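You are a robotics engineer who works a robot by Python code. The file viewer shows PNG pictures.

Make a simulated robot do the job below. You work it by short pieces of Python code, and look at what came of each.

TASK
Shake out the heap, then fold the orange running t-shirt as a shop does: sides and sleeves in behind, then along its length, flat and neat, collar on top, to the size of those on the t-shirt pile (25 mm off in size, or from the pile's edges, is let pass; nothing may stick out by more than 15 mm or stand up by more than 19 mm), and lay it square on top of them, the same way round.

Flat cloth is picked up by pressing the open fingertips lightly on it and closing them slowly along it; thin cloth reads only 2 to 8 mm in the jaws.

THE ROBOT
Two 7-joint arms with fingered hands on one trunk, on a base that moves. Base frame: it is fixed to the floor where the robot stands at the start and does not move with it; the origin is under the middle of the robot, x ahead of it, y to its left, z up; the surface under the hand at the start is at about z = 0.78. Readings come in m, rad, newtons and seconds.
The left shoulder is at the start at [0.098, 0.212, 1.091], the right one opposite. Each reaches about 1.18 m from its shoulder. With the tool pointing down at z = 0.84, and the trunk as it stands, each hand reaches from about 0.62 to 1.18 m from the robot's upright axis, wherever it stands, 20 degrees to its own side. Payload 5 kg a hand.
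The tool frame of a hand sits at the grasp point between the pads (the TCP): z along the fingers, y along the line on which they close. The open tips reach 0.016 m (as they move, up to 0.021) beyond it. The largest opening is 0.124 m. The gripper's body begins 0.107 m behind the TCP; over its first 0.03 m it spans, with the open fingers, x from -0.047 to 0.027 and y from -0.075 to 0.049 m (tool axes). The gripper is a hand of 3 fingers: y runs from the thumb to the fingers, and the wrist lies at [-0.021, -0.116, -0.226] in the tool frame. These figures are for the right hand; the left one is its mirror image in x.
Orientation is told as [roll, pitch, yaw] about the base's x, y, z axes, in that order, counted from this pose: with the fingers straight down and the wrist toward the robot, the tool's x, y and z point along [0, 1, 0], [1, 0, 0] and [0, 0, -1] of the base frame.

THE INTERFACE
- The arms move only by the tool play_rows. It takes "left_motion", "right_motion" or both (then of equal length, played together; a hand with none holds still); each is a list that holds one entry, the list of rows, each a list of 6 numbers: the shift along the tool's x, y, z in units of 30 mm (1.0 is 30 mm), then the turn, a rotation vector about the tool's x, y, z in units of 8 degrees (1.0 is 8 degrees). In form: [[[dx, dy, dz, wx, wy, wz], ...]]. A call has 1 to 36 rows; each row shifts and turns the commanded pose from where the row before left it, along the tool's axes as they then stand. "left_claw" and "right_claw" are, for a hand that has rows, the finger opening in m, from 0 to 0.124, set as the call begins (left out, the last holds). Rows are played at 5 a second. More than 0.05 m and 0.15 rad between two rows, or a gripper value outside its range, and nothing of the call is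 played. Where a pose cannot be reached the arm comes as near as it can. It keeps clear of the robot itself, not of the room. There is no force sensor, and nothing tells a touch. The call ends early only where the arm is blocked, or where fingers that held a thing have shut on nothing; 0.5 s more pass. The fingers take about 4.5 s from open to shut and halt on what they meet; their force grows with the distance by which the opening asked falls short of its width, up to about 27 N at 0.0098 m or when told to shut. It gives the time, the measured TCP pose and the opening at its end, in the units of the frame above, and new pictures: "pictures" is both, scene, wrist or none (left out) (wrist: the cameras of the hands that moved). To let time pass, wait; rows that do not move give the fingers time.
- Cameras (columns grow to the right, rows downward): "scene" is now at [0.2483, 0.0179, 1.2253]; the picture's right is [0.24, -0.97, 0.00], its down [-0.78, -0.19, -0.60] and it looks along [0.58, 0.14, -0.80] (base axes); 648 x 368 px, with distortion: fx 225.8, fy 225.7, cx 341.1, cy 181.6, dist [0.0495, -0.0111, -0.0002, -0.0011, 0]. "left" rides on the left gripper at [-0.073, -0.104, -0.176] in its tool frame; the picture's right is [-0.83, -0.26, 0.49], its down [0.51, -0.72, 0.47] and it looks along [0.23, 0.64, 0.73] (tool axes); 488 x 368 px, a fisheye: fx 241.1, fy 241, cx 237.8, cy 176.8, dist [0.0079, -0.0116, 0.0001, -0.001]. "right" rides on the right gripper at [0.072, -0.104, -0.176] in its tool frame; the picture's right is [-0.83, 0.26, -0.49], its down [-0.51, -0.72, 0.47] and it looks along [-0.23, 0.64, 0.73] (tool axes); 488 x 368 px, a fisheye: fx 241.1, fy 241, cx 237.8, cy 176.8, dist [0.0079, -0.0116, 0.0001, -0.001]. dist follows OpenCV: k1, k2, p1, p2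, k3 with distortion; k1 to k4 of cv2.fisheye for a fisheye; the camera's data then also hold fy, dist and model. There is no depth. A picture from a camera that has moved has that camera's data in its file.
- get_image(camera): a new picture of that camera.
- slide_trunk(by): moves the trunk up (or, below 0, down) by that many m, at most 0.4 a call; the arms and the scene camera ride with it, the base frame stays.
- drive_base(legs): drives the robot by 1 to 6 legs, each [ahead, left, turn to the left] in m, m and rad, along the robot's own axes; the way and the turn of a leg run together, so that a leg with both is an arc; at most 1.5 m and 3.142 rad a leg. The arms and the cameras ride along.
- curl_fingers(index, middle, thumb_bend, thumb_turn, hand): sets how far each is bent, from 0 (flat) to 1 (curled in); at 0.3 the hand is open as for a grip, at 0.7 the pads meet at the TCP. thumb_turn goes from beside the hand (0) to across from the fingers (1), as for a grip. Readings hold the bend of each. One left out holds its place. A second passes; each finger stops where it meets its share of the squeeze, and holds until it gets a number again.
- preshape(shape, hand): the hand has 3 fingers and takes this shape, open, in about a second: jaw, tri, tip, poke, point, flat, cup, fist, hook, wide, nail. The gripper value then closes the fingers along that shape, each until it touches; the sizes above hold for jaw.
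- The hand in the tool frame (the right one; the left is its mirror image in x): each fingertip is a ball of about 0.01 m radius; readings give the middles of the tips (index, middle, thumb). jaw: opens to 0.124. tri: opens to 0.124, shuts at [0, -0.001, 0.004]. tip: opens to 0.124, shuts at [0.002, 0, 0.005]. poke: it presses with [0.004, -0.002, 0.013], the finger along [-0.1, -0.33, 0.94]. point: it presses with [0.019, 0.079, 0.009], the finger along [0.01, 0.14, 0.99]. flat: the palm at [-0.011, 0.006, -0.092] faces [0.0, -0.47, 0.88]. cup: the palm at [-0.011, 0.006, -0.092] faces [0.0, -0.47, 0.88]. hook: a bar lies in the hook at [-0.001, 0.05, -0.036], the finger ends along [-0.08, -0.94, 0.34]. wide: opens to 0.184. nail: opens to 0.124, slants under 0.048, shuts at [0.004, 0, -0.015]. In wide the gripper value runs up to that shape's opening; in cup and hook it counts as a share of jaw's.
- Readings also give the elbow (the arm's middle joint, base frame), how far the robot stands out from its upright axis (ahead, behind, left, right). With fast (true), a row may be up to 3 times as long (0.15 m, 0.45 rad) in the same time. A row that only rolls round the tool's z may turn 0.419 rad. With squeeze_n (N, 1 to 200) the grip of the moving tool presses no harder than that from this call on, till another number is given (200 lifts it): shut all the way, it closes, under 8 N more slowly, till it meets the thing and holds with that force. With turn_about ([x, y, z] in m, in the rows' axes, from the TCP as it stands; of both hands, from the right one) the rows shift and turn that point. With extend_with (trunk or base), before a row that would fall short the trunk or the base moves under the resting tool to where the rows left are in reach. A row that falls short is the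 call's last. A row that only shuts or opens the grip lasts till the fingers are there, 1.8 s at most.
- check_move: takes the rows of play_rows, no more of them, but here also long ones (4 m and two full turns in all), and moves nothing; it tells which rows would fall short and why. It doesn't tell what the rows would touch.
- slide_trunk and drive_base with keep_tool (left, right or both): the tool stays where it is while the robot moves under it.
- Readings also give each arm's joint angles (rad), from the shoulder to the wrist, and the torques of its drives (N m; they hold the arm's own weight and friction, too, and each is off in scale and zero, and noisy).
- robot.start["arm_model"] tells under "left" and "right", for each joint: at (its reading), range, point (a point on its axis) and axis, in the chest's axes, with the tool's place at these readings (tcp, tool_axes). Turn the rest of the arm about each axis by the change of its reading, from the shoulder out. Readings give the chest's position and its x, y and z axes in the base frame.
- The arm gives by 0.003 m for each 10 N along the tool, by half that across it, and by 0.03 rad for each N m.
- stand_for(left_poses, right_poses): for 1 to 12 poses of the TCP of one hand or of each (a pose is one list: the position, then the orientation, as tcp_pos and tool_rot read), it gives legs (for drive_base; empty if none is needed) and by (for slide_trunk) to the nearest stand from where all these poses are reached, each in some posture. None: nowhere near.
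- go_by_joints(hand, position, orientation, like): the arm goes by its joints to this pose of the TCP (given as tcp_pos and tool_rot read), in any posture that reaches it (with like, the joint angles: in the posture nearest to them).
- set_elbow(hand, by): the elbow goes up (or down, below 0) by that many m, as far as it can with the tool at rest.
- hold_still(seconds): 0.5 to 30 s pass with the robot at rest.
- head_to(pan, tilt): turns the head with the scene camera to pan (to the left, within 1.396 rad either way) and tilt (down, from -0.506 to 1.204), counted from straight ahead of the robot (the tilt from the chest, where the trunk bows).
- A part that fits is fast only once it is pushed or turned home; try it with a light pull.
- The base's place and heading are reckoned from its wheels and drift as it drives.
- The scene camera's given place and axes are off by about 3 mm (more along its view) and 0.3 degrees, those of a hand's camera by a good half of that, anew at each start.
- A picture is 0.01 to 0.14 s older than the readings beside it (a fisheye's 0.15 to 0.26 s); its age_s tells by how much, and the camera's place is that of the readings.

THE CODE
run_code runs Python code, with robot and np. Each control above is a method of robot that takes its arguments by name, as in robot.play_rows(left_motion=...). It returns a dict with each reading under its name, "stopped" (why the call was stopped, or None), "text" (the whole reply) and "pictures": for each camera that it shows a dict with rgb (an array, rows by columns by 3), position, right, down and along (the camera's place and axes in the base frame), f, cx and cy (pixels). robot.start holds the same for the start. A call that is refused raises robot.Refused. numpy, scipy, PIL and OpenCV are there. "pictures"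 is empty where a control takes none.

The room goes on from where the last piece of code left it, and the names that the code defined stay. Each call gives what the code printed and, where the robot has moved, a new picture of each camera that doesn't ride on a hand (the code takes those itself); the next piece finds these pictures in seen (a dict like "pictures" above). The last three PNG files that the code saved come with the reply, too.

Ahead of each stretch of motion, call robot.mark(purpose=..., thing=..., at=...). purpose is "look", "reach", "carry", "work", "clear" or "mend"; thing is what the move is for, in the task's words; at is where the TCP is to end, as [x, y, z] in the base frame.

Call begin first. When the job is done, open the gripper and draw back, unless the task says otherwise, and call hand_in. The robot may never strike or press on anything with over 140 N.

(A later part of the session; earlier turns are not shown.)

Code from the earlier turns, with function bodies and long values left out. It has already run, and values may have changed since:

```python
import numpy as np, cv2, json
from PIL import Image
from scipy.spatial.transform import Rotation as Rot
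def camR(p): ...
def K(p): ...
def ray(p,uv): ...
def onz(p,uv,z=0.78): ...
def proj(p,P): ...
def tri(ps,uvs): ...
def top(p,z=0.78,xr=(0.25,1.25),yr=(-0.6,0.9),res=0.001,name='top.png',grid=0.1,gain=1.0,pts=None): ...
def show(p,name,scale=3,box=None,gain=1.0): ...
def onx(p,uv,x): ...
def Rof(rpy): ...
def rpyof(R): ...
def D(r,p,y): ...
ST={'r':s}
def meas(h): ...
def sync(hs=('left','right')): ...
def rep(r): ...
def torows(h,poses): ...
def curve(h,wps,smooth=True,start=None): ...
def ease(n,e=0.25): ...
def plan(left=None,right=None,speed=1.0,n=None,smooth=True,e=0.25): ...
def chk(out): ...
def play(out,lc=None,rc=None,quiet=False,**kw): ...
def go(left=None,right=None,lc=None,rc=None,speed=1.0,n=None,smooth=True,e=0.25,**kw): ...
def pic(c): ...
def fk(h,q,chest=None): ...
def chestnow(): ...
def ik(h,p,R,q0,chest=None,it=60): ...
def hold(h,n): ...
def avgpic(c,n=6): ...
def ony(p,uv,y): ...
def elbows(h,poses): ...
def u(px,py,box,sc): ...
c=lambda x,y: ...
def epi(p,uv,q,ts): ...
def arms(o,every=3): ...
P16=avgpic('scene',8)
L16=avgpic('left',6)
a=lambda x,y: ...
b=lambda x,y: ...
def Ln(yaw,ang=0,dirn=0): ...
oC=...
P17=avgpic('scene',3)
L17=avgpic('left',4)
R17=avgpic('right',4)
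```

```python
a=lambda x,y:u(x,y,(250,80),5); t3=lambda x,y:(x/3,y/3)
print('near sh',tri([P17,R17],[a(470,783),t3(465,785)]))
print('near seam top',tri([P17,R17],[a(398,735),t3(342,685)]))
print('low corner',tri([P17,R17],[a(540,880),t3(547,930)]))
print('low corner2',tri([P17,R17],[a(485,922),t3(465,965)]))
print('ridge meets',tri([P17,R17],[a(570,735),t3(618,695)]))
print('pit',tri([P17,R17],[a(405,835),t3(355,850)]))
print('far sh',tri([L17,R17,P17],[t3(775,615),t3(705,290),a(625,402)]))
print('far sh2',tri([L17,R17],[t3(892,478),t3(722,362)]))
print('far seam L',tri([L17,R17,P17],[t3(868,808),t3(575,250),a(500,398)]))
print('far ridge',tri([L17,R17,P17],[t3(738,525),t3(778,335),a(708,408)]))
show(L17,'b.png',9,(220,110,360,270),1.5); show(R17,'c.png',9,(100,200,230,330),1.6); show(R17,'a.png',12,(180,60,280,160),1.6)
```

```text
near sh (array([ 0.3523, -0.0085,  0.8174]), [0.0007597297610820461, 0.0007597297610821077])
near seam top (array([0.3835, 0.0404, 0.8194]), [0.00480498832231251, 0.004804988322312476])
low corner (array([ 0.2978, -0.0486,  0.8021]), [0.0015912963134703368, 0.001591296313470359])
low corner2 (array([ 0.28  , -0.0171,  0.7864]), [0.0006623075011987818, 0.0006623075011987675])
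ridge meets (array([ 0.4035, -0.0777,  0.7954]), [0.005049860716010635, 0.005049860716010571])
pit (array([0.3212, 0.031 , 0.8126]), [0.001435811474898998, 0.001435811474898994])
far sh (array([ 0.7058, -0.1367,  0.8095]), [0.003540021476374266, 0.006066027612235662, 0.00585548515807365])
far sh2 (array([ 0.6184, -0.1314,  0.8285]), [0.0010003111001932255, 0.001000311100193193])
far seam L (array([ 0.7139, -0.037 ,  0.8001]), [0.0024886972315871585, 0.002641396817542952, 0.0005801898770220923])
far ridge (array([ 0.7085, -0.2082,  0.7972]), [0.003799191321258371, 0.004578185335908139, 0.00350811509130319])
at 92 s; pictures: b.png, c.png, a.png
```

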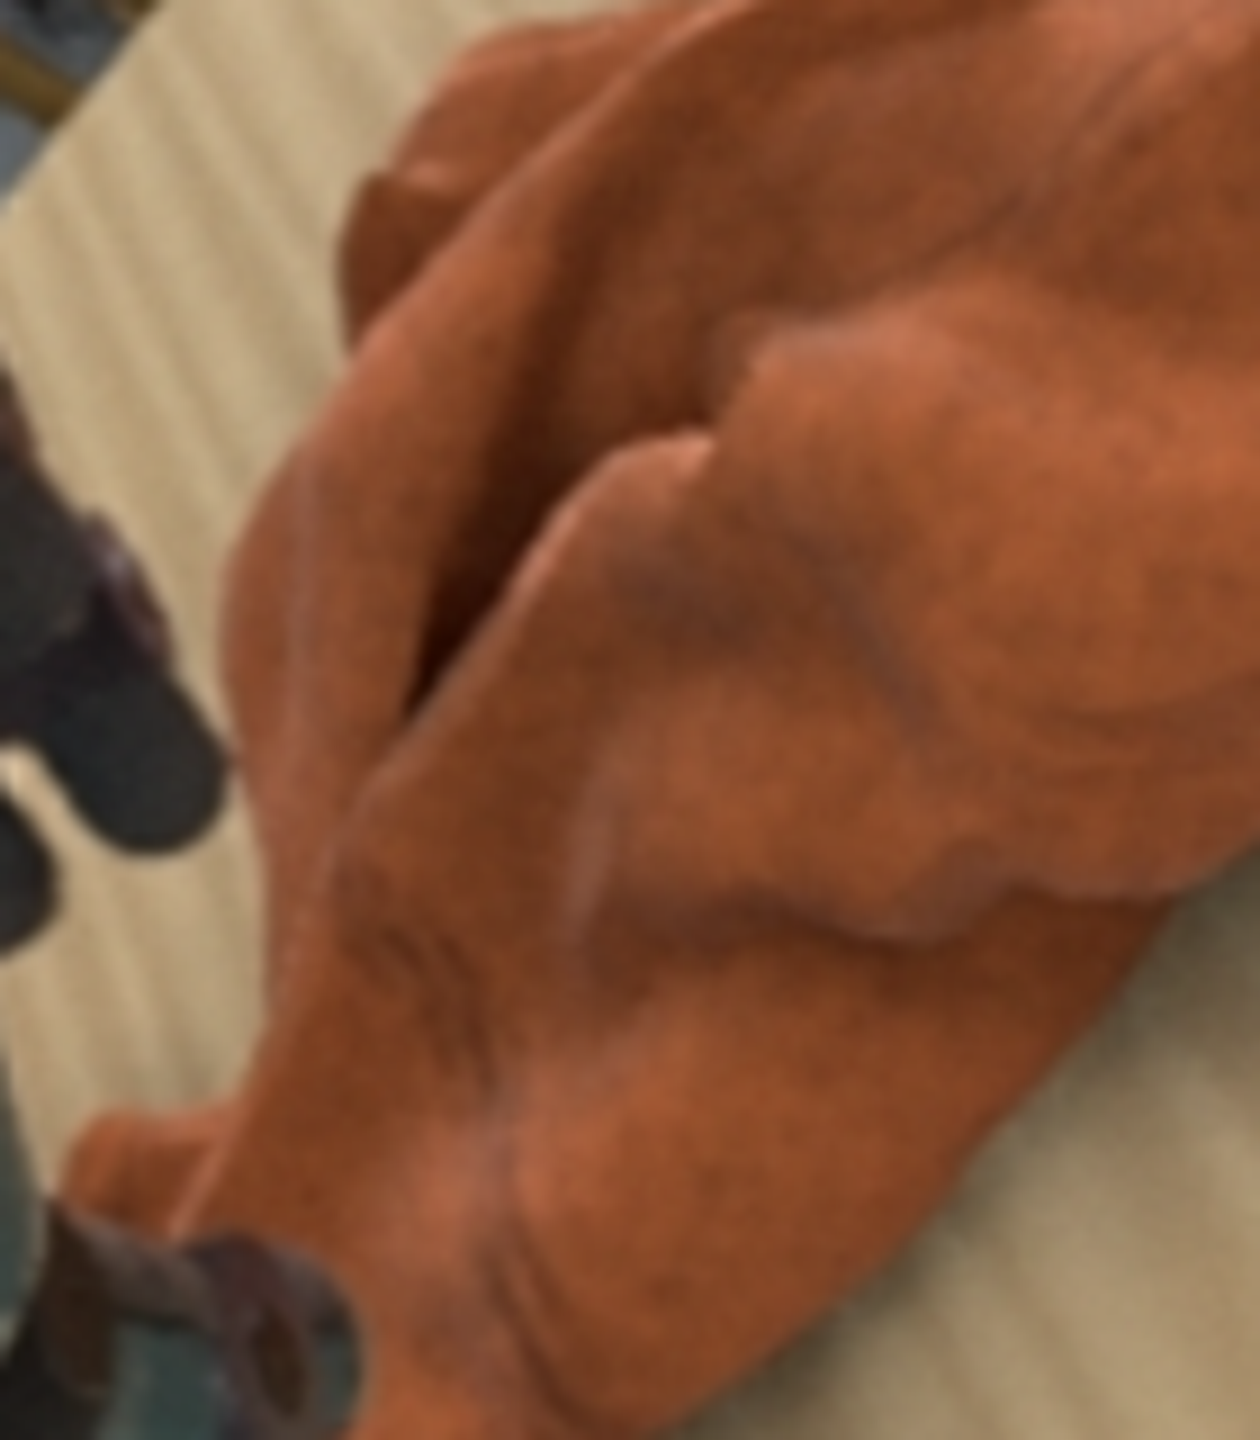

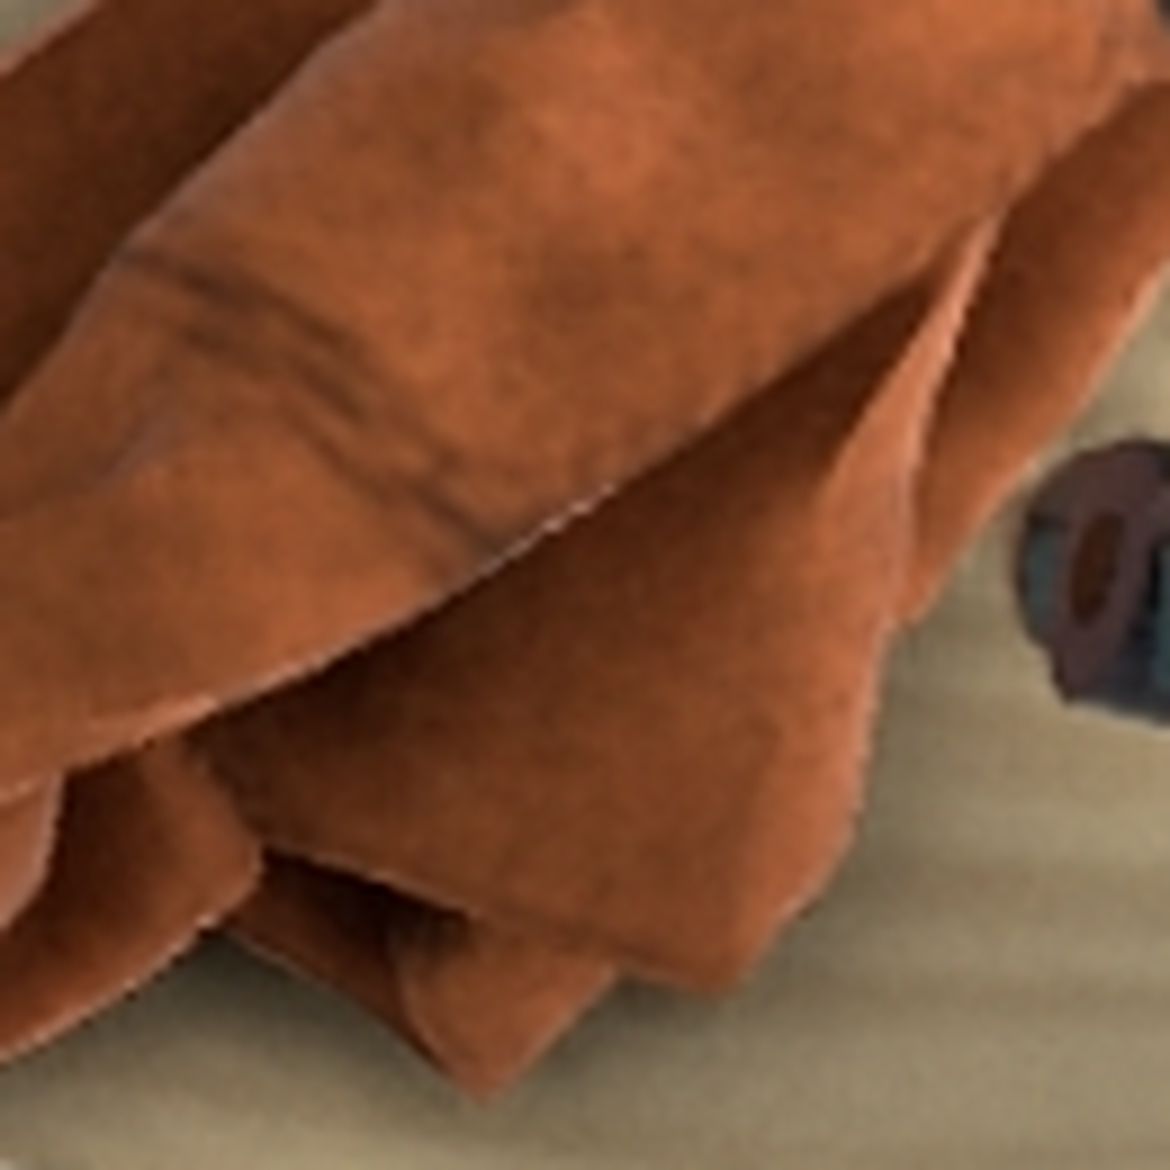

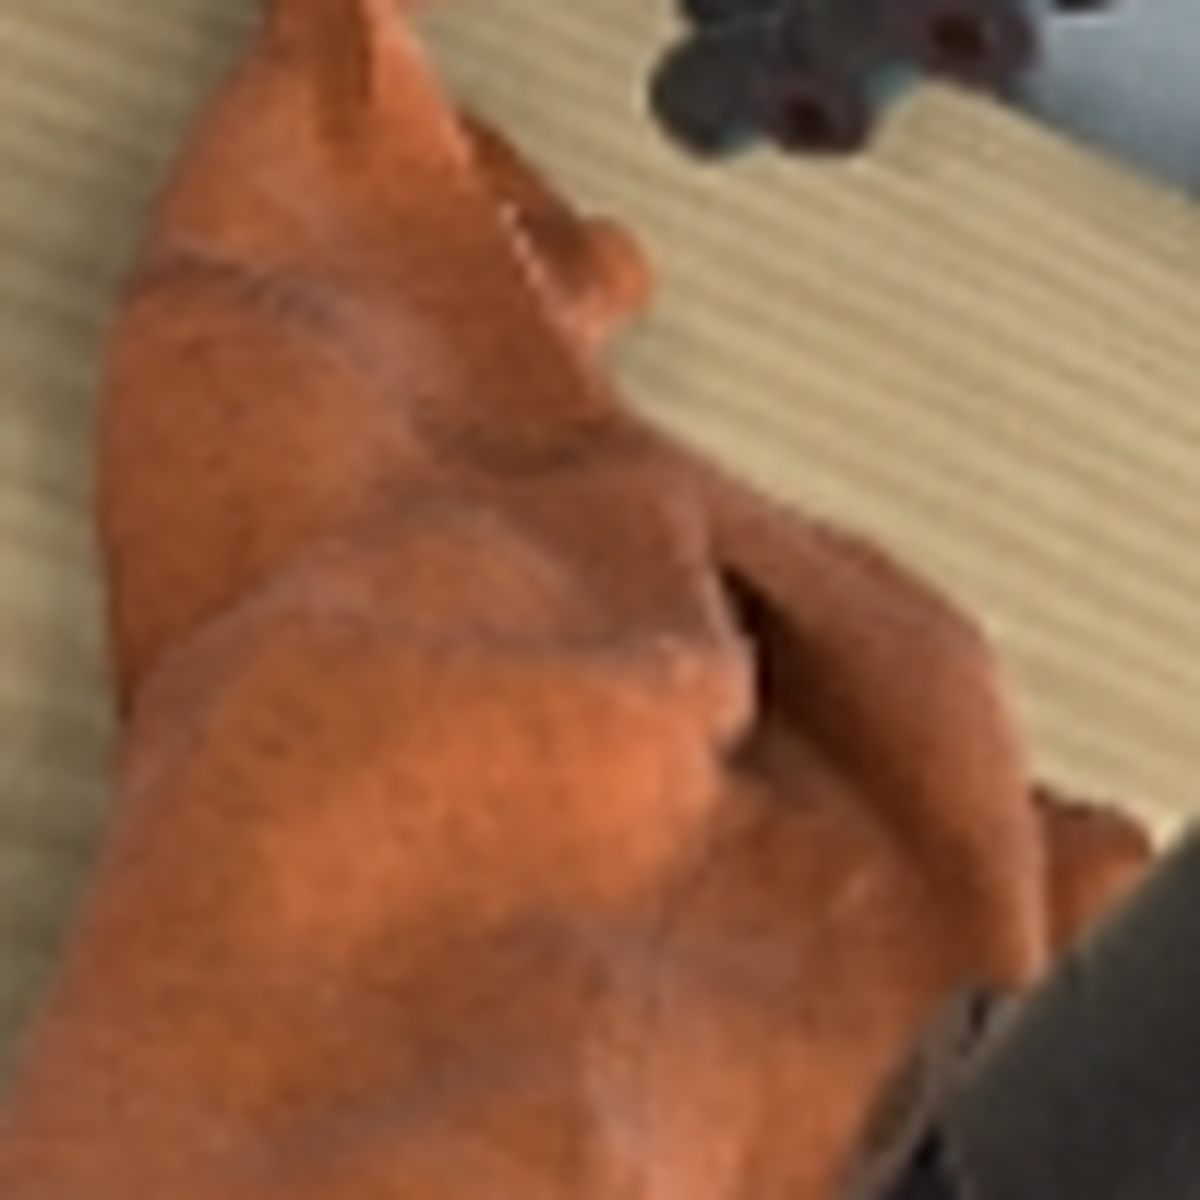

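```python
def tips(h,p,R,w):
    sg=1 if h=='right' else -1
    T=np.array([[0.008*sg,0.01+w/2,0.008],[-0.016*sg,0.01+w/2,0.008],[0,-0.011-w/2,0.006]])
    return (np.array(p)+T@R.T).round(3).tolist()
gl=np.array([0.668,-0.128,0.826]); RL=Ln(-92,27,55)
print('L',tips('left',gl,RL,0.04),'wrist',gl+RL@np.array([0.021,-0.116,-0.226]))
for yaw,ang in [(-141,55),(-125,50),(-110,45)]:
    RR=Ln(yaw,ang,45); gr=np.array([0.362,-0.040,0.832])
    print(yaw,ang,'R',tips('right',gr,RR,0.04),'wrist',(gr+RR@np.array([-0.021,-0.116,-0.226])).round(3),'cam',(gr+RR@np.array([0.072,-0.104,-0.176])).round(3))
    o=plan(right=[(gr+[-0.02,-0.02,0.05],RR),(gr,RR)],left=[(gl+[0,0,0.05],RL),(gl,RL)]); chk(o); arms(o,100); elbows('right',o['right'])
```

```text
L [[0.663, -0.152, 0.805], [0.686, -0.154, 0.811], [0.669, -0.097, 0.832]] wrist [ 0.6274 -0.1066  1.0767]
-141 55 R [[0.358, -0.051, 0.802], [0.342, -0.033, 0.804], [0.38, -0.026, 0.854]] wrist [ 0.273 -0.117  1.058] cam [ 0.357 -0.161  1.012]
CHECK 24 rows: right hand would fall short: row 18, 20 (row 18: joint 6, 7 at its end (1 is at the shoulder); short by 0.003 m and 0.122 rad; another posture of the arm reaches the last pose; with extend_with the robot looks for a place from which the rows are in reach)
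left fingertips at the last pose, as now bent (base frame): [[0.661, -0.157, 0.807], [0.683, -0.158, 0.814], [0.668, -0.097, 0.835]]
right fingertips at the last pose, as now bent (base frame): [[0.355, -0.053, 0.804], [0.339, -0.036, 0.806], [0.38, -0.027, 0.86]]
 0 | l tcp[ 0.68 -0.06  0.91] wr[0.64 0.06 1.13] el[0.35 0.36 1.28] e0.000 | r tcp[ 0.37 -0.06  0.92] wr[ 0.25 -0.04  1.15] el[ 0.2  -0.46  1.02] e0.000 gap 0.31
23 | l tcp[ 0.67 -0.13  0.83] wr[ 0.63 -0.11  1.08] el[0.37 0.18 1.29] e0.000 | r tcp[ 0.36 -0.04  0.83] wr[ 0.27 -0.12  1.06] el[-0.06 -0.28  0.82] e0.000 gap 0.30
right elbow end [-0.06 -0.28  0.82] max|y| 0.49 min z 0.82 err 0.0116 q [ 0.42  0.17 -0.35  2.26  0.38 -1.93  2.99]
-125 50 R [[0.363, -0.058, 0.805], [0.344, -0.043, 0.802], [0.375, -0.019, 0.852]] wrist [ 0.261 -0.083  1.062] cam [ 0.356 -0.12   1.033]
CHECK 21 rows: right hand would fall short: row 16 (row 16: joint 6, 7 at its end (1 is at the shoulder); short by 0.001 m and 0.07 rad; another posture of the arm reaches the last pose; with extend_with the robot looks for a place from which the rows are in reach)
left fingertips at the last pose, as now bent (base frame): [[0.662, -0.157, 0.807], [0.683, -0.158, 0.814], [0.668, -0.097, 0.835]]
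right fingertips at the last pose, as now bent (base frame): [[0.361, -0.06, 0.807], [0.342, -0.046, 0.803], [0.375, -0.019, 0.858]]
 0 | l tcp[ 0.68 -0.06  0.91] wr[0.64 0.05 1.13] el[0.35 0.35 1.28] e0.000 | r tcp[ 0.37 -0.06  0.92] wr[ 0.25 -0.04  1.15] el[ 0.2  -0.46  1.02] e0.000 gap 0.31
20 | l tcp[ 0.67 -0.13  0.83] wr[ 0.63 -0.11  1.08] el[0.37 0.18 1.29] e0.000 | r tcp[ 0.36 -0.04  0.83] wr[ 0.26 -0.08  1.06] el[-0.01 -0.35  0.84] e0.000 gap 0.29
right elbow end [-0.01 -0.35  0.84] max|y| 0.49 min z 0.84 err 0.0088 q [ 0.54  0.34 -0.58  2.27  0.32 -1.93  2.99]
-110 45 R [[0.368, -0.062, 0.81], [0.348, -0.052, 0.802], [0.37, -0.014, 0.848]] wrist [ 0.249 -0.057  1.06 ] cam [ 0.351 -0.081  1.045]
CHECK 19 rows: right hand would fall short: row 16 (row 16: joint 6, 7 at its end (1 is at the shoulder); short by 0.004 m and 0.105 rad; another posture of the arm reaches the last pose; with extend_with the robot looks for a place from which the rows are in reach)
left fingertips at the last pose, as now bent (base frame): [[0.661, -0.157, 0.807], [0.683, -0.158, 0.814], [0.668, -0.097, 0.835]]
right fingertips at the last pose, as now bent (base frame): [[0.366, -0.065, 0.812], [0.346, -0.055, 0.804], [0.369, -0.013, 0.853]]
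 0 | l tcp[ 0.68 -0.06  0.91] wr[0.64 0.05 1.13] el[0.35 0.35 1.28] e0.000 | r tcp[ 0.37 -0.06  0.92] wr[ 0.25 -0.04  1.15] el[ 0.2  -0.46  1.02] e0.000 gap 0.31
18 | l tcp[ 0.67 -0.13  0.83] wr[ 0.63 -0.11  1.08] el[0.37 0.18 1.29] e0.000 | r tcp[ 0.36 -0.04  0.83] wr[ 0.25 -0.06  1.06] el[ 0.05 -0.41  0.88] e0.000 gap 0.29
right elbow end [ 0.05 -0.41  0.88] max|y| 0.49 min z 0.88 err 0.0076 q [ 0.7   0.48 -0.82  2.27  0.31 -1.94  3.  ]
at 92 s; pictures: scene
```

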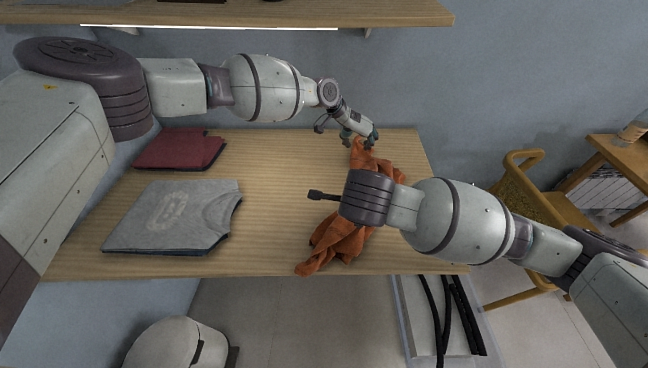

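```python
nin=np.array([0.777,0.629,0]); E=np.array([0.371,-0.031,0.0])
RR=Ln(0,30,40); gr=E+0.002*nin+[0,0,0.824]; gr2=gr+0.016*nin
gl=np.array([0.668,-0.130,0.826]); gl2=gl+[0,0.014,0]
print(tips('right',gr,RR,0.044),tips('left',gl,RL,0.044))
o=plan(right=[(gr+[-0.012,-0.01,0.04],RR),(gr,RR)],left=[(gl+[0,-0.005,0.04],RL),(gl,RL)],speed=0.5); chk(o); arms(o,100)
robot.mark(purpose='reach',thing='orange running t-shirt',at=list(map(float,gr2)))
r=play(o)
L18=pic('left');R18=pic('right')
show(L18,'b.png',5,(150,100,380,330),1.5); show(R18,'c.png',5,(110,120,340,340),1.5)
```

```text
[[0.405, -0.022, 0.832], [0.406, -0.044, 0.824], [0.344, -0.026, 0.806]] [[0.663, -0.156, 0.805], [0.686, -0.158, 0.811], [0.669, -0.097, 0.833]]
CHECK 15 rows: every row is in reach
left fingertips at the last pose, as now bent (base frame): [[0.662, -0.159, 0.807], [0.684, -0.16, 0.814], [0.668, -0.099, 0.835]]
right fingertips at the last pose, as now bent (base frame): [[0.403, -0.023, 0.836], [0.406, -0.045, 0.829], [0.342, -0.026, 0.81]]
 0 | l tcp[ 0.68 -0.07  0.91] wr[0.64 0.05 1.13] el[0.35 0.35 1.28] e0.000 | r tcp[ 0.37 -0.06  0.92] wr[ 0.25 -0.04  1.14] el[ 0.19 -0.46  1.02] e0.000 gap 0.30
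14 | l tcp[ 0.67 -0.13  0.83] wr[ 0.63 -0.11  1.08] el[0.37 0.18 1.29] e0.000 | r tcp[ 0.37 -0.03  0.82] wr[ 0.18 -0.11  0.97] el[ 0.08 -0.54  1.  ] e0.000 gap 0.31
t 95.7 stopped: None
  left [ 0.6676 -0.1307  0.8257] [ 15.6  22.2 -88.8] w 0.0445 elb [0.37 0.2  1.27] q [ 1.96  0.03 -2.12  1.05 -1.32  0.75  2.43] cmd-err [-0.4 -0.7 -0.3]
  right [ 0.3722 -0.0296  0.8259] [ 20.5 -22.3  -4.2] w 0.0435 elb [ 0.08 -0.55  1.  ] q [ 0.95  0.84 -1.37  2.3  -0.35 -1.19  1.74] cmd-err [-0.4  0.1  1.9]
  base [-0.1677, -0.0021, -0.003] out [0.87, 0.26, 0.29, 0.63] trunk [-0.48, 0.083] chest [-0.1284, -0.0007, 1.2983]
at 96 s; pictures: scene, b.png, c.png
```

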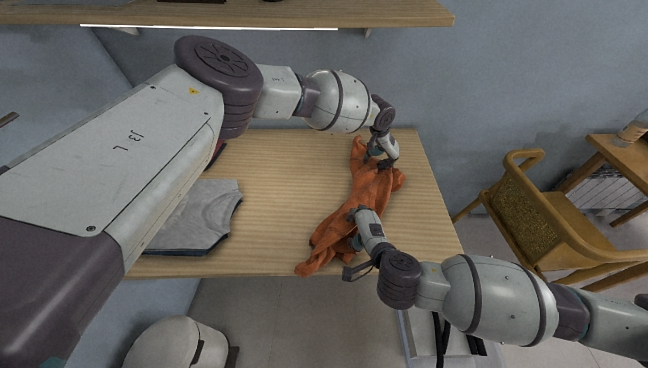

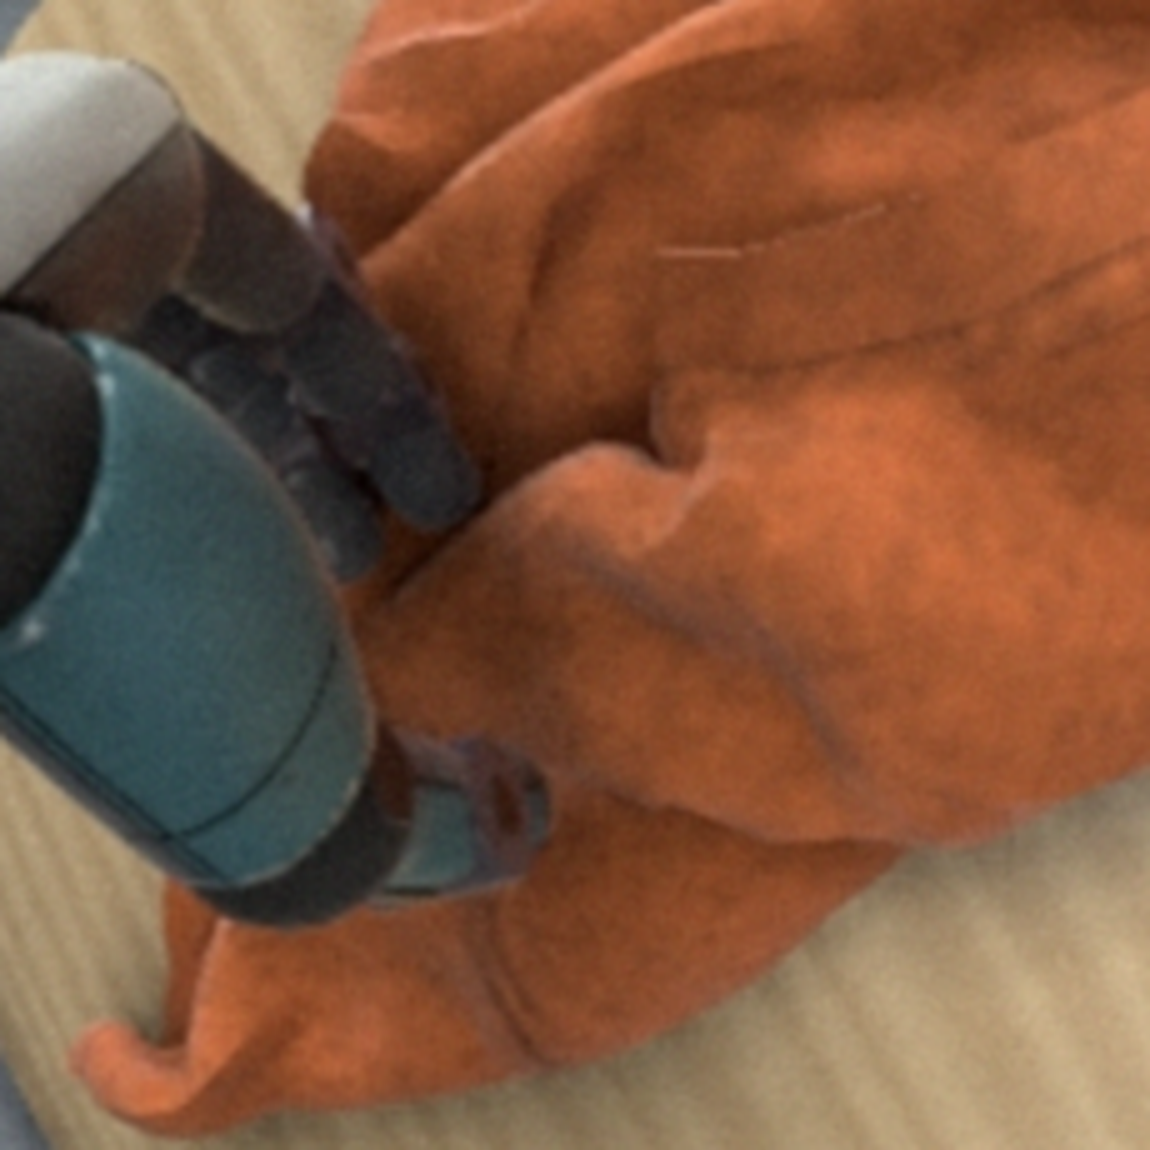

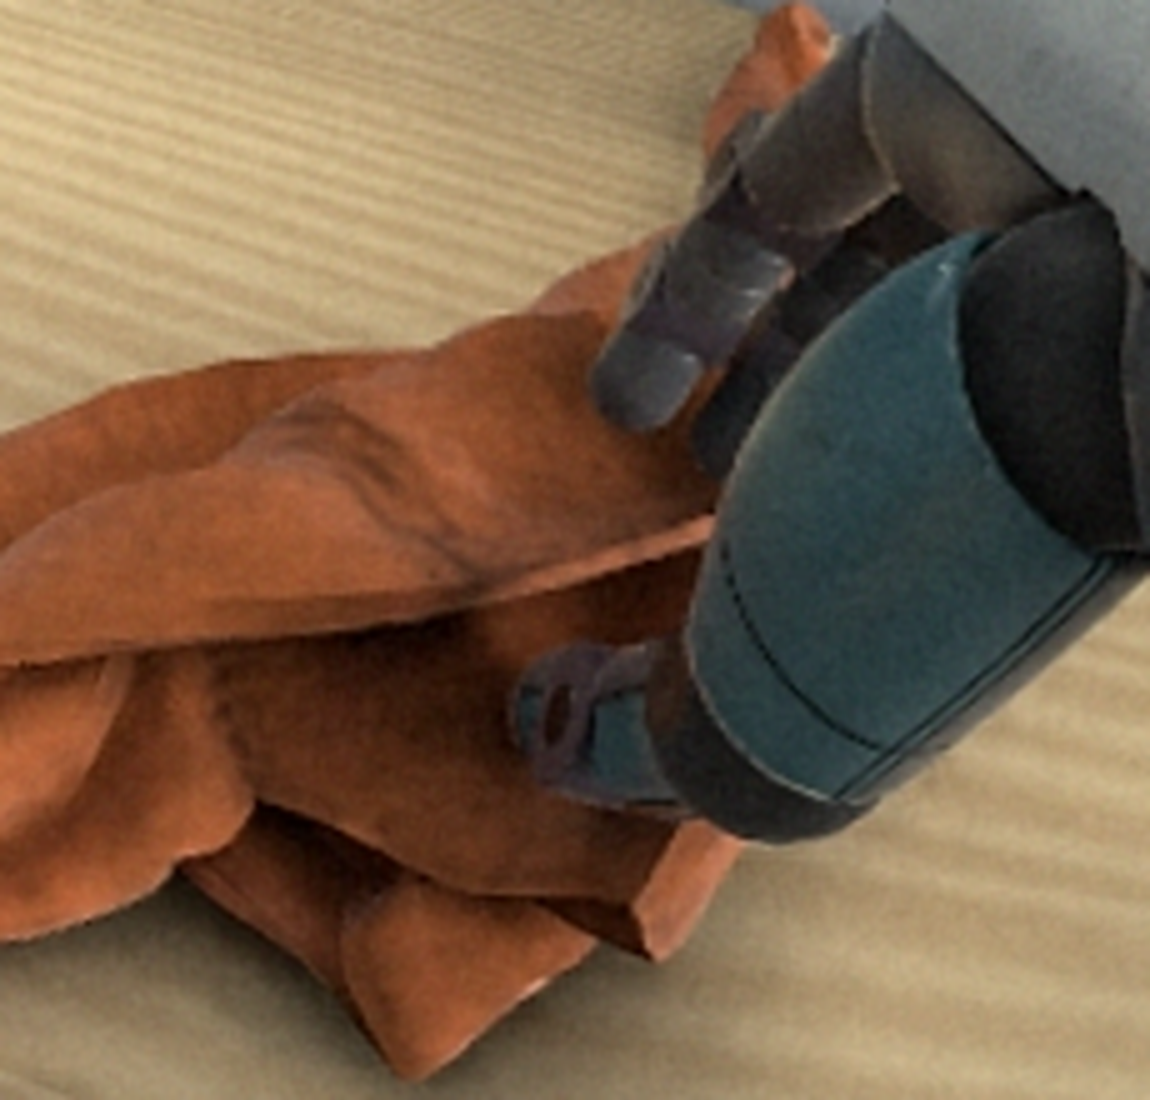

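```python
gr2=gr+0.022*nin+[0,0,-0.002]; gl2=gl+[0.002,0.018,-0.004]
robot.mark(purpose='reach',thing='orange running t-shirt',at=list(map(float,gr2)))
o=plan(right=[(gr2,RR)],left=[(gl2,RL)],n=4,e=0)
r=play(o,lc=0.0,rc=0.0)
print(r['left_fingertips'],r['right_fingertips'])
robot.mark(purpose='work',thing='orange running t-shirt',at=[0.39,-0.03,0.93])
r=go(right=[(gr2+[0,-0.01,0.10],Ln(5,22,45))],left=[(gl2+[0,0.02,0.10],Ln(-85,20,40))],speed=0.5)
L18=pic('left');R18=pic('right')
show(L18,'b.png',2.5,None,1.4); show(R18,'c.png',2.5,None,1.4)
```

```text
t 97.0 stopped: None
  left [ 0.6694 -0.1122  0.8213] [ 15.6  22.2 -88.9] w 0.0206 elb [0.37 0.22 1.26] q [ 1.93  0.08 -2.07  1.08 -1.39  0.77  2.44] cmd-err [-0.6 -0.2 -0.7]
  right [ 0.389  -0.0159  0.8234] [ 20.5 -22.3  -4.2] w 0.0144 elb [ 0.09 -0.53  0.99] q [ 0.97  0.8  -1.36  2.26 -0.33 -1.19  1.73] cmd-err [-0.6  0.   1.4]
  base [-0.1676, -0.002, -0.003] out [0.87, 0.26, 0.31, 0.61] trunk [-0.48, 0.083] chest [-0.1282, -0.0003, 1.2979]
[[-0.008, 0.0194, 0.0037], [0.0149, 0.0195, 0.0052], [0.0001, -0.0195, 0.0038]] [[0.0086, 0.0132, 0.0054], [-0.0155, 0.0176, 0.0041], [-0.0002, -0.0206, 0.0039]]
t 99.4 stopped: None
  left [ 0.6698 -0.0927  0.921 ] [ 16.6  11.3 -83.5] w 0.0 elb [0.36 0.3  1.32] q [ 2.04  0.25 -2.    1.3  -1.38  0.68  2.56] cmd-err [-0.2 -0.7 -1. ]
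  right [ 0.3897 -0.0257  0.9239] [ 14.6 -16.7   2.7] w 0.0 elb [ 0.14 -0.54  1.05] q [ 1.18  0.84 -1.31  2.41  0.09 -1.32  1.52] cmd-err [0.1 0.2 1.9]
  base [-0.1676, -0.0021, -0.003] out [0.87, 0.26, 0.39, 0.63] trunk [-0.48, 0.083] chest [-0.1282, -0.0006, 1.2983]
at 99 s; pictures: scene, b.png, c.png
```

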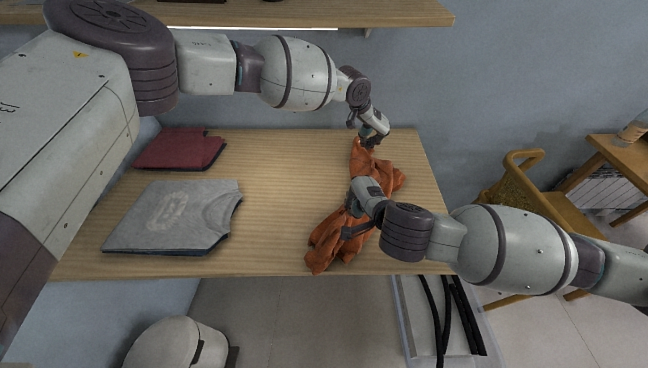

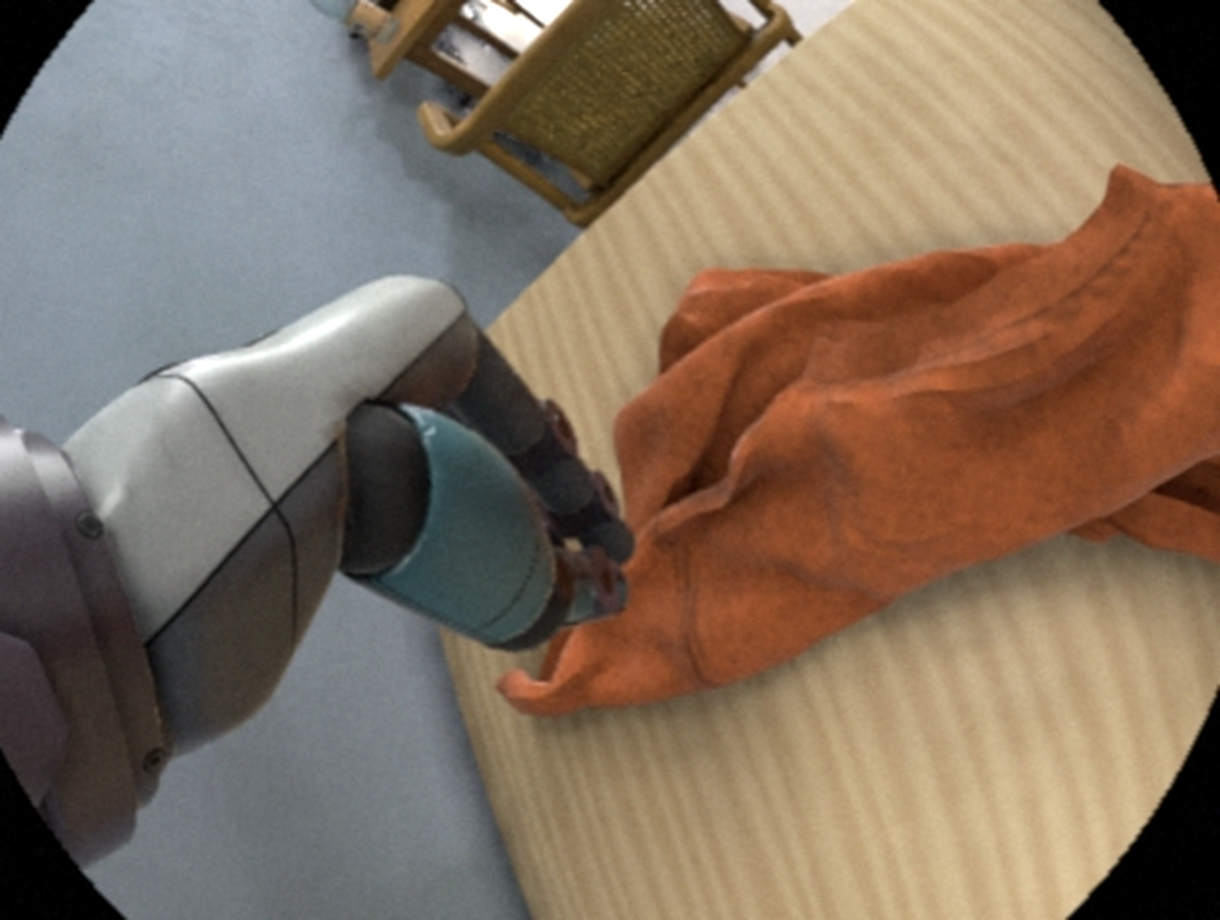

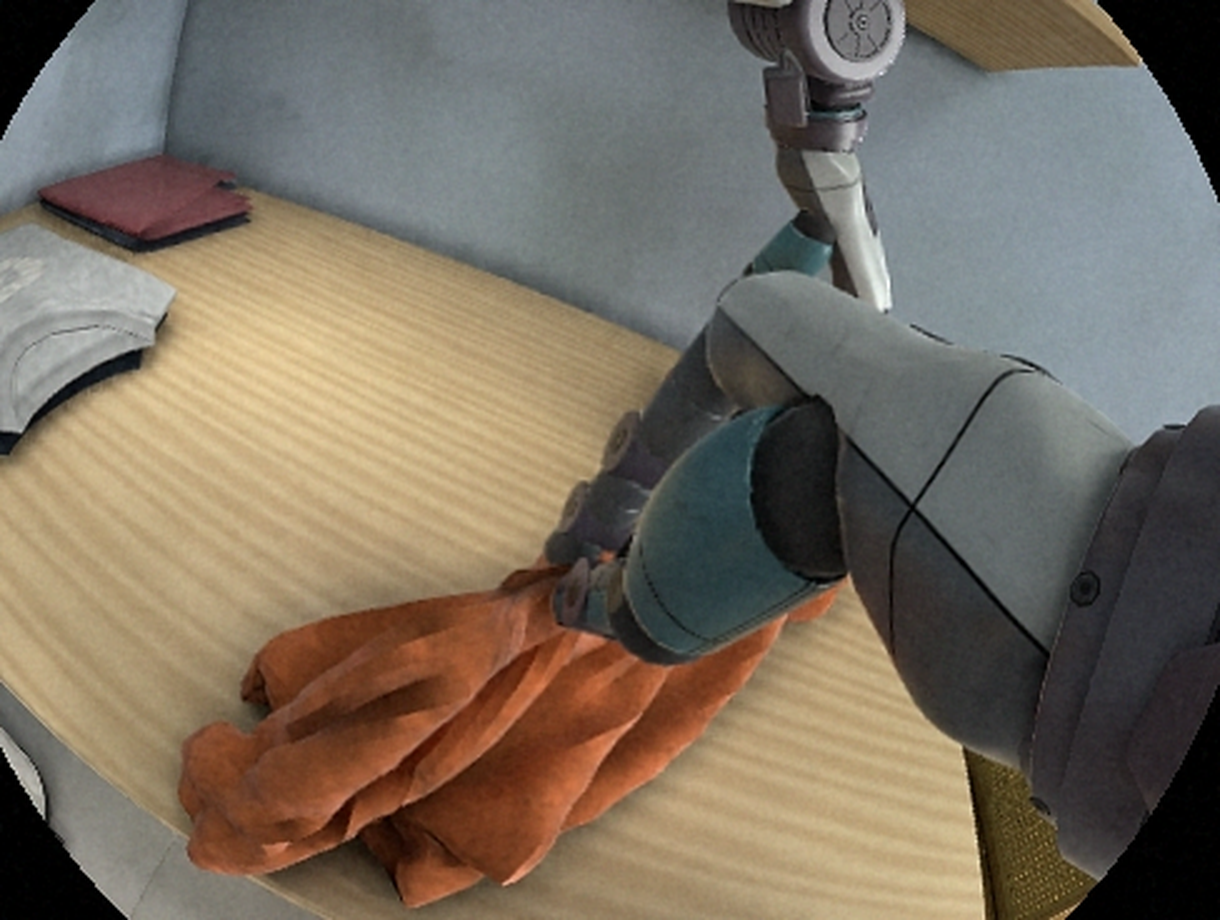

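```python
P18=avgpic('scene',6); L18=avgpic('left',4)
def mark(p,P,name,box,sc,gain=1.5,lab=None):
    a=np.clip(p['rgb']*gain,0,255).astype(np.uint8); im=Image.fromarray(a).crop(box); im=np.array(im.resize((int(im.width*sc),int(im.height*sc)),Image.LANCZOS))
    for i,q in enumerate(proj(p,P)):
        c=(int((q[0]+0.5-box[0])*sc),int((q[1]+0.5-box[1])*sc)); cv2.circle(im,c,5,(0,255,0),1); cv2.putText(im,str(i) if lab is None else lab[i],(c[0]+6,c[1]),0,0.5,(0,255,255),1)
    Image.fromarray(im).save(name)
pts=[(0.706,-0.137,0.81),(0.67,-0.134,0.82),(0.618,-0.131,0.828),(0.714,-0.037,0.80)]
mark(P18,pts,'a.png',(335,120,415,200),13,1.8); mark(L18,pts,'b.png',(220,130,360,290),8)
for z in [0.805,0.815,0.825]: print(z,onz(L18,[(650/2.5,530/2.5),(690/2.5,505/2.5),(725/2.5,490/2.5),(745/2.5,440/2.5),(790/2.5,388/2.5)],z).round(3).tolist())
```

```text
0.805 [[0.712, -0.135, 0.805], [0.683, -0.135, 0.805], [0.66, -0.132, 0.805], [0.638, -0.149, 0.805], [0.603, -0.159, 0.805]]
0.815 [[0.706, -0.132, 0.815], [0.678, -0.132, 0.815], [0.656, -0.128, 0.815], [0.634, -0.145, 0.815], [0.601, -0.154, 0.815]]
0.825 [[0.7, -0.128, 0.825], [0.673, -0.128, 0.825], [0.652, -0.125, 0.825], [0.631, -0.141, 0.825], [0.599, -0.15, 0.825]]
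at 99 s; pictures: a.png, b.png
```

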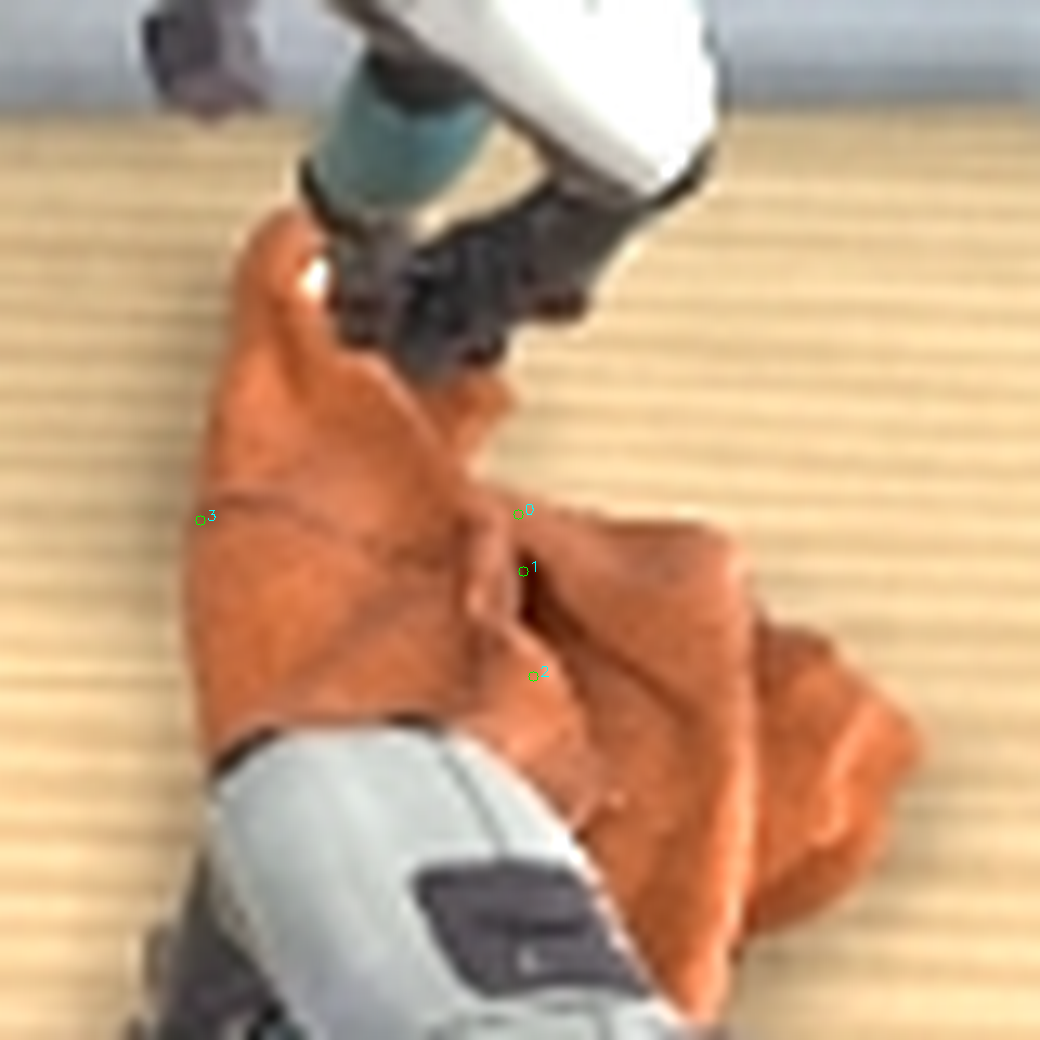

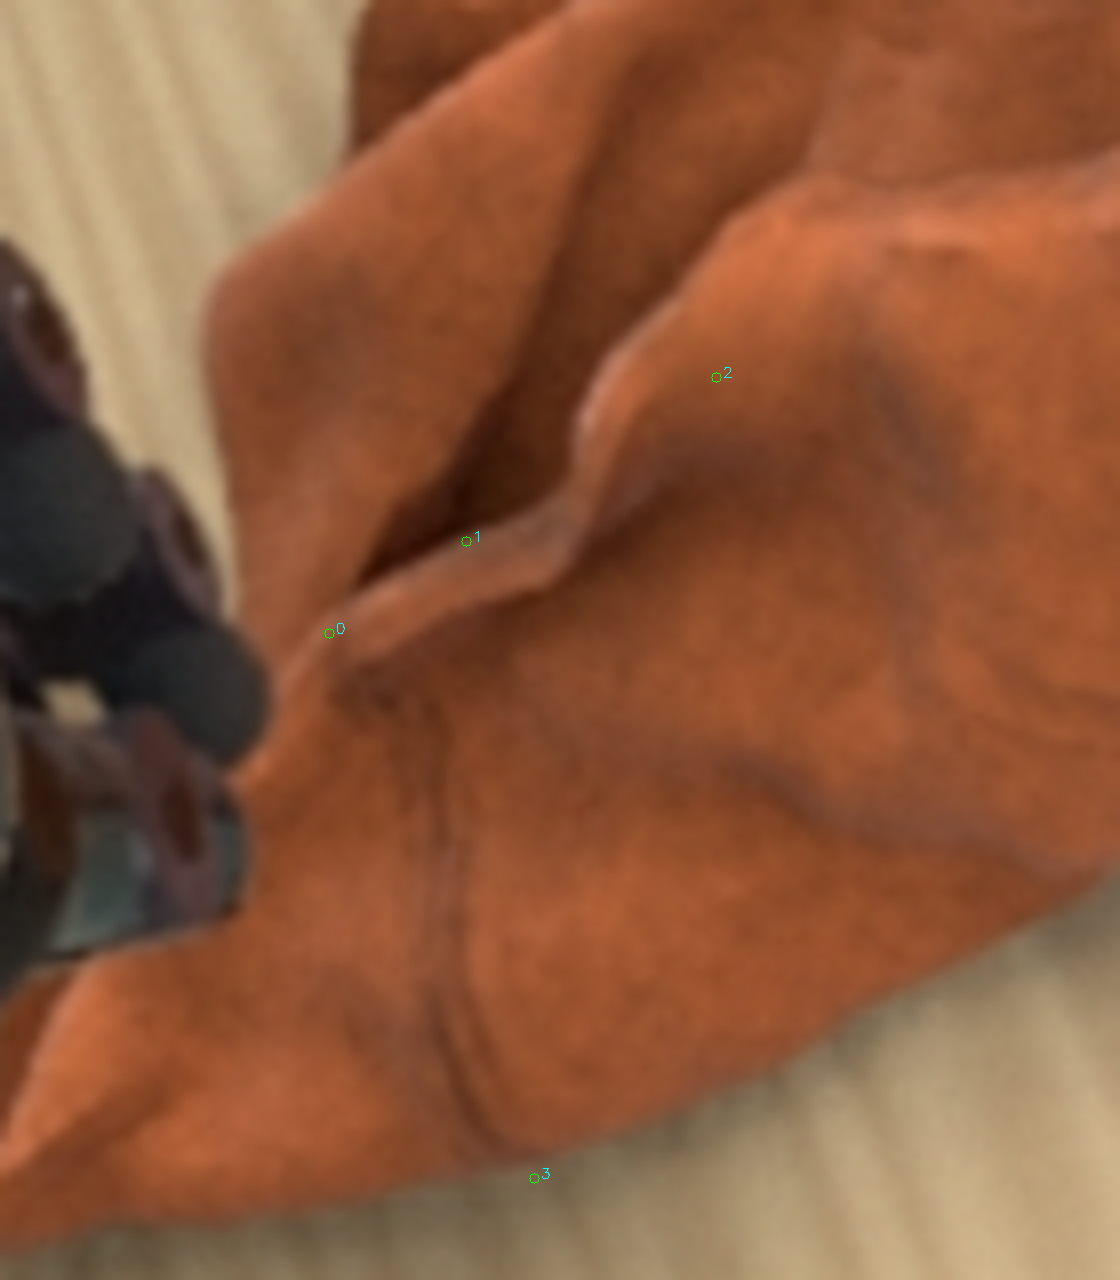

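```python
def shut(hs,**kw):
    k={}
    if 'left' in hs: k['lc']=0.0
    if 'right' in hs: k['rc']=0.0
    for i in range(3):
        w0={h:ST['r'][h+'_grip_width'] for h in hs}
        r=play(hold(hs,1),quiet=True,**k,**kw)
        w={h:r[h+'_grip_width'] for h in hs}; print('t',r['clock'],w,{h:r[h+'_fingertips'] for h in hs})
        if all(w[h]<0.006 or abs(w[h]-w0[h])<0.002 for h in hs): break
    return r
gl=np.array([0.674,-0.127,0.818]); RL=Ln(-90,22,45)
print(tips('left',gl,RL,0.04))
robot.mark(purpose='mend',thing='orange running t-shirt',at=list(map(float,gl)))
r=go(left=[(gl+[0,0,0.04],RL),(gl,RL)],lc=0.04,n=9)
o=plan(left=[(gl+[0,0.012,-0.002],RL)],n=3,e=0); r=play(o,lc=0.0,quiet=True)
r=shut(['left'])
robot.mark(purpose='work',thing='orange running t-shirt',at=[0.66,-0.05,0.93])
r=go(left=[((0.66,-0.06,0.93),Ln(-80,20,30))],speed=0.6)
L18=pic('left'); show(L18,'b.png',2.5,None,1.4)
```

```text
[[0.67, -0.153, 0.801], [0.693, -0.154, 0.807], [0.674, -0.096, 0.821]]
t 101.7 stopped: None
  left [ 0.6738 -0.1278  0.8174] [ 15.9  15.3 -87.6] w 0.0403 elb [0.37 0.23 1.24] q [ 1.89  0.11 -2.01  1.08 -1.38  0.69  2.42] cmd-err [-0.2 -0.8 -0.6]
  right [ 0.3895 -0.0264  0.9241] [ 14.6 -16.7   2.7] w 0.0 elb [ 0.14 -0.55  1.06] q [ 1.18  0.84 -1.31  2.41  0.08 -1.32  1.52] cmd-err [-0.1 -0.5  2.1]
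  base [-0.1676, -0.0021, -0.003] out [0.87, 0.26, 0.33, 0.63] trunk [-0.48, 0.083] chest [-0.1283, -0.0007, 1.2984]
t 104.2 {'left': 0.0} {'left': [[-0.0088, 0.0058, 0.0055], [0.0144, -0.003, 0.0021], [0.0014, -0.0125, 0.0053]]}
t 106.1 stopped: None
  left [ 0.6598 -0.0607  0.9307] [ 18.9   6.7 -79. ] w 0.0 elb [0.35 0.35 1.33] q [ 2.09  0.35 -2.05  1.44 -1.5   0.56  2.74] cmd-err [-0.2 -0.7  0.7]
  right [ 0.3894 -0.0264  0.9238] [ 14.6 -16.7   2.6] w 0.0 elb [ 0.14 -0.55  1.06] q [ 1.18  0.84 -1.31  2.41  0.08 -1.32  1.52] cmd-err [-0.2 -0.5  1.8]
  base [-0.1677, -0.0021, -0.003] out [0.86, 0.26, 0.44, 0.63] trunk [-0.48, 0.083] chest [-0.1285, -0.0004, 1.2985]
at 106 s; pictures: scene, b.png
```

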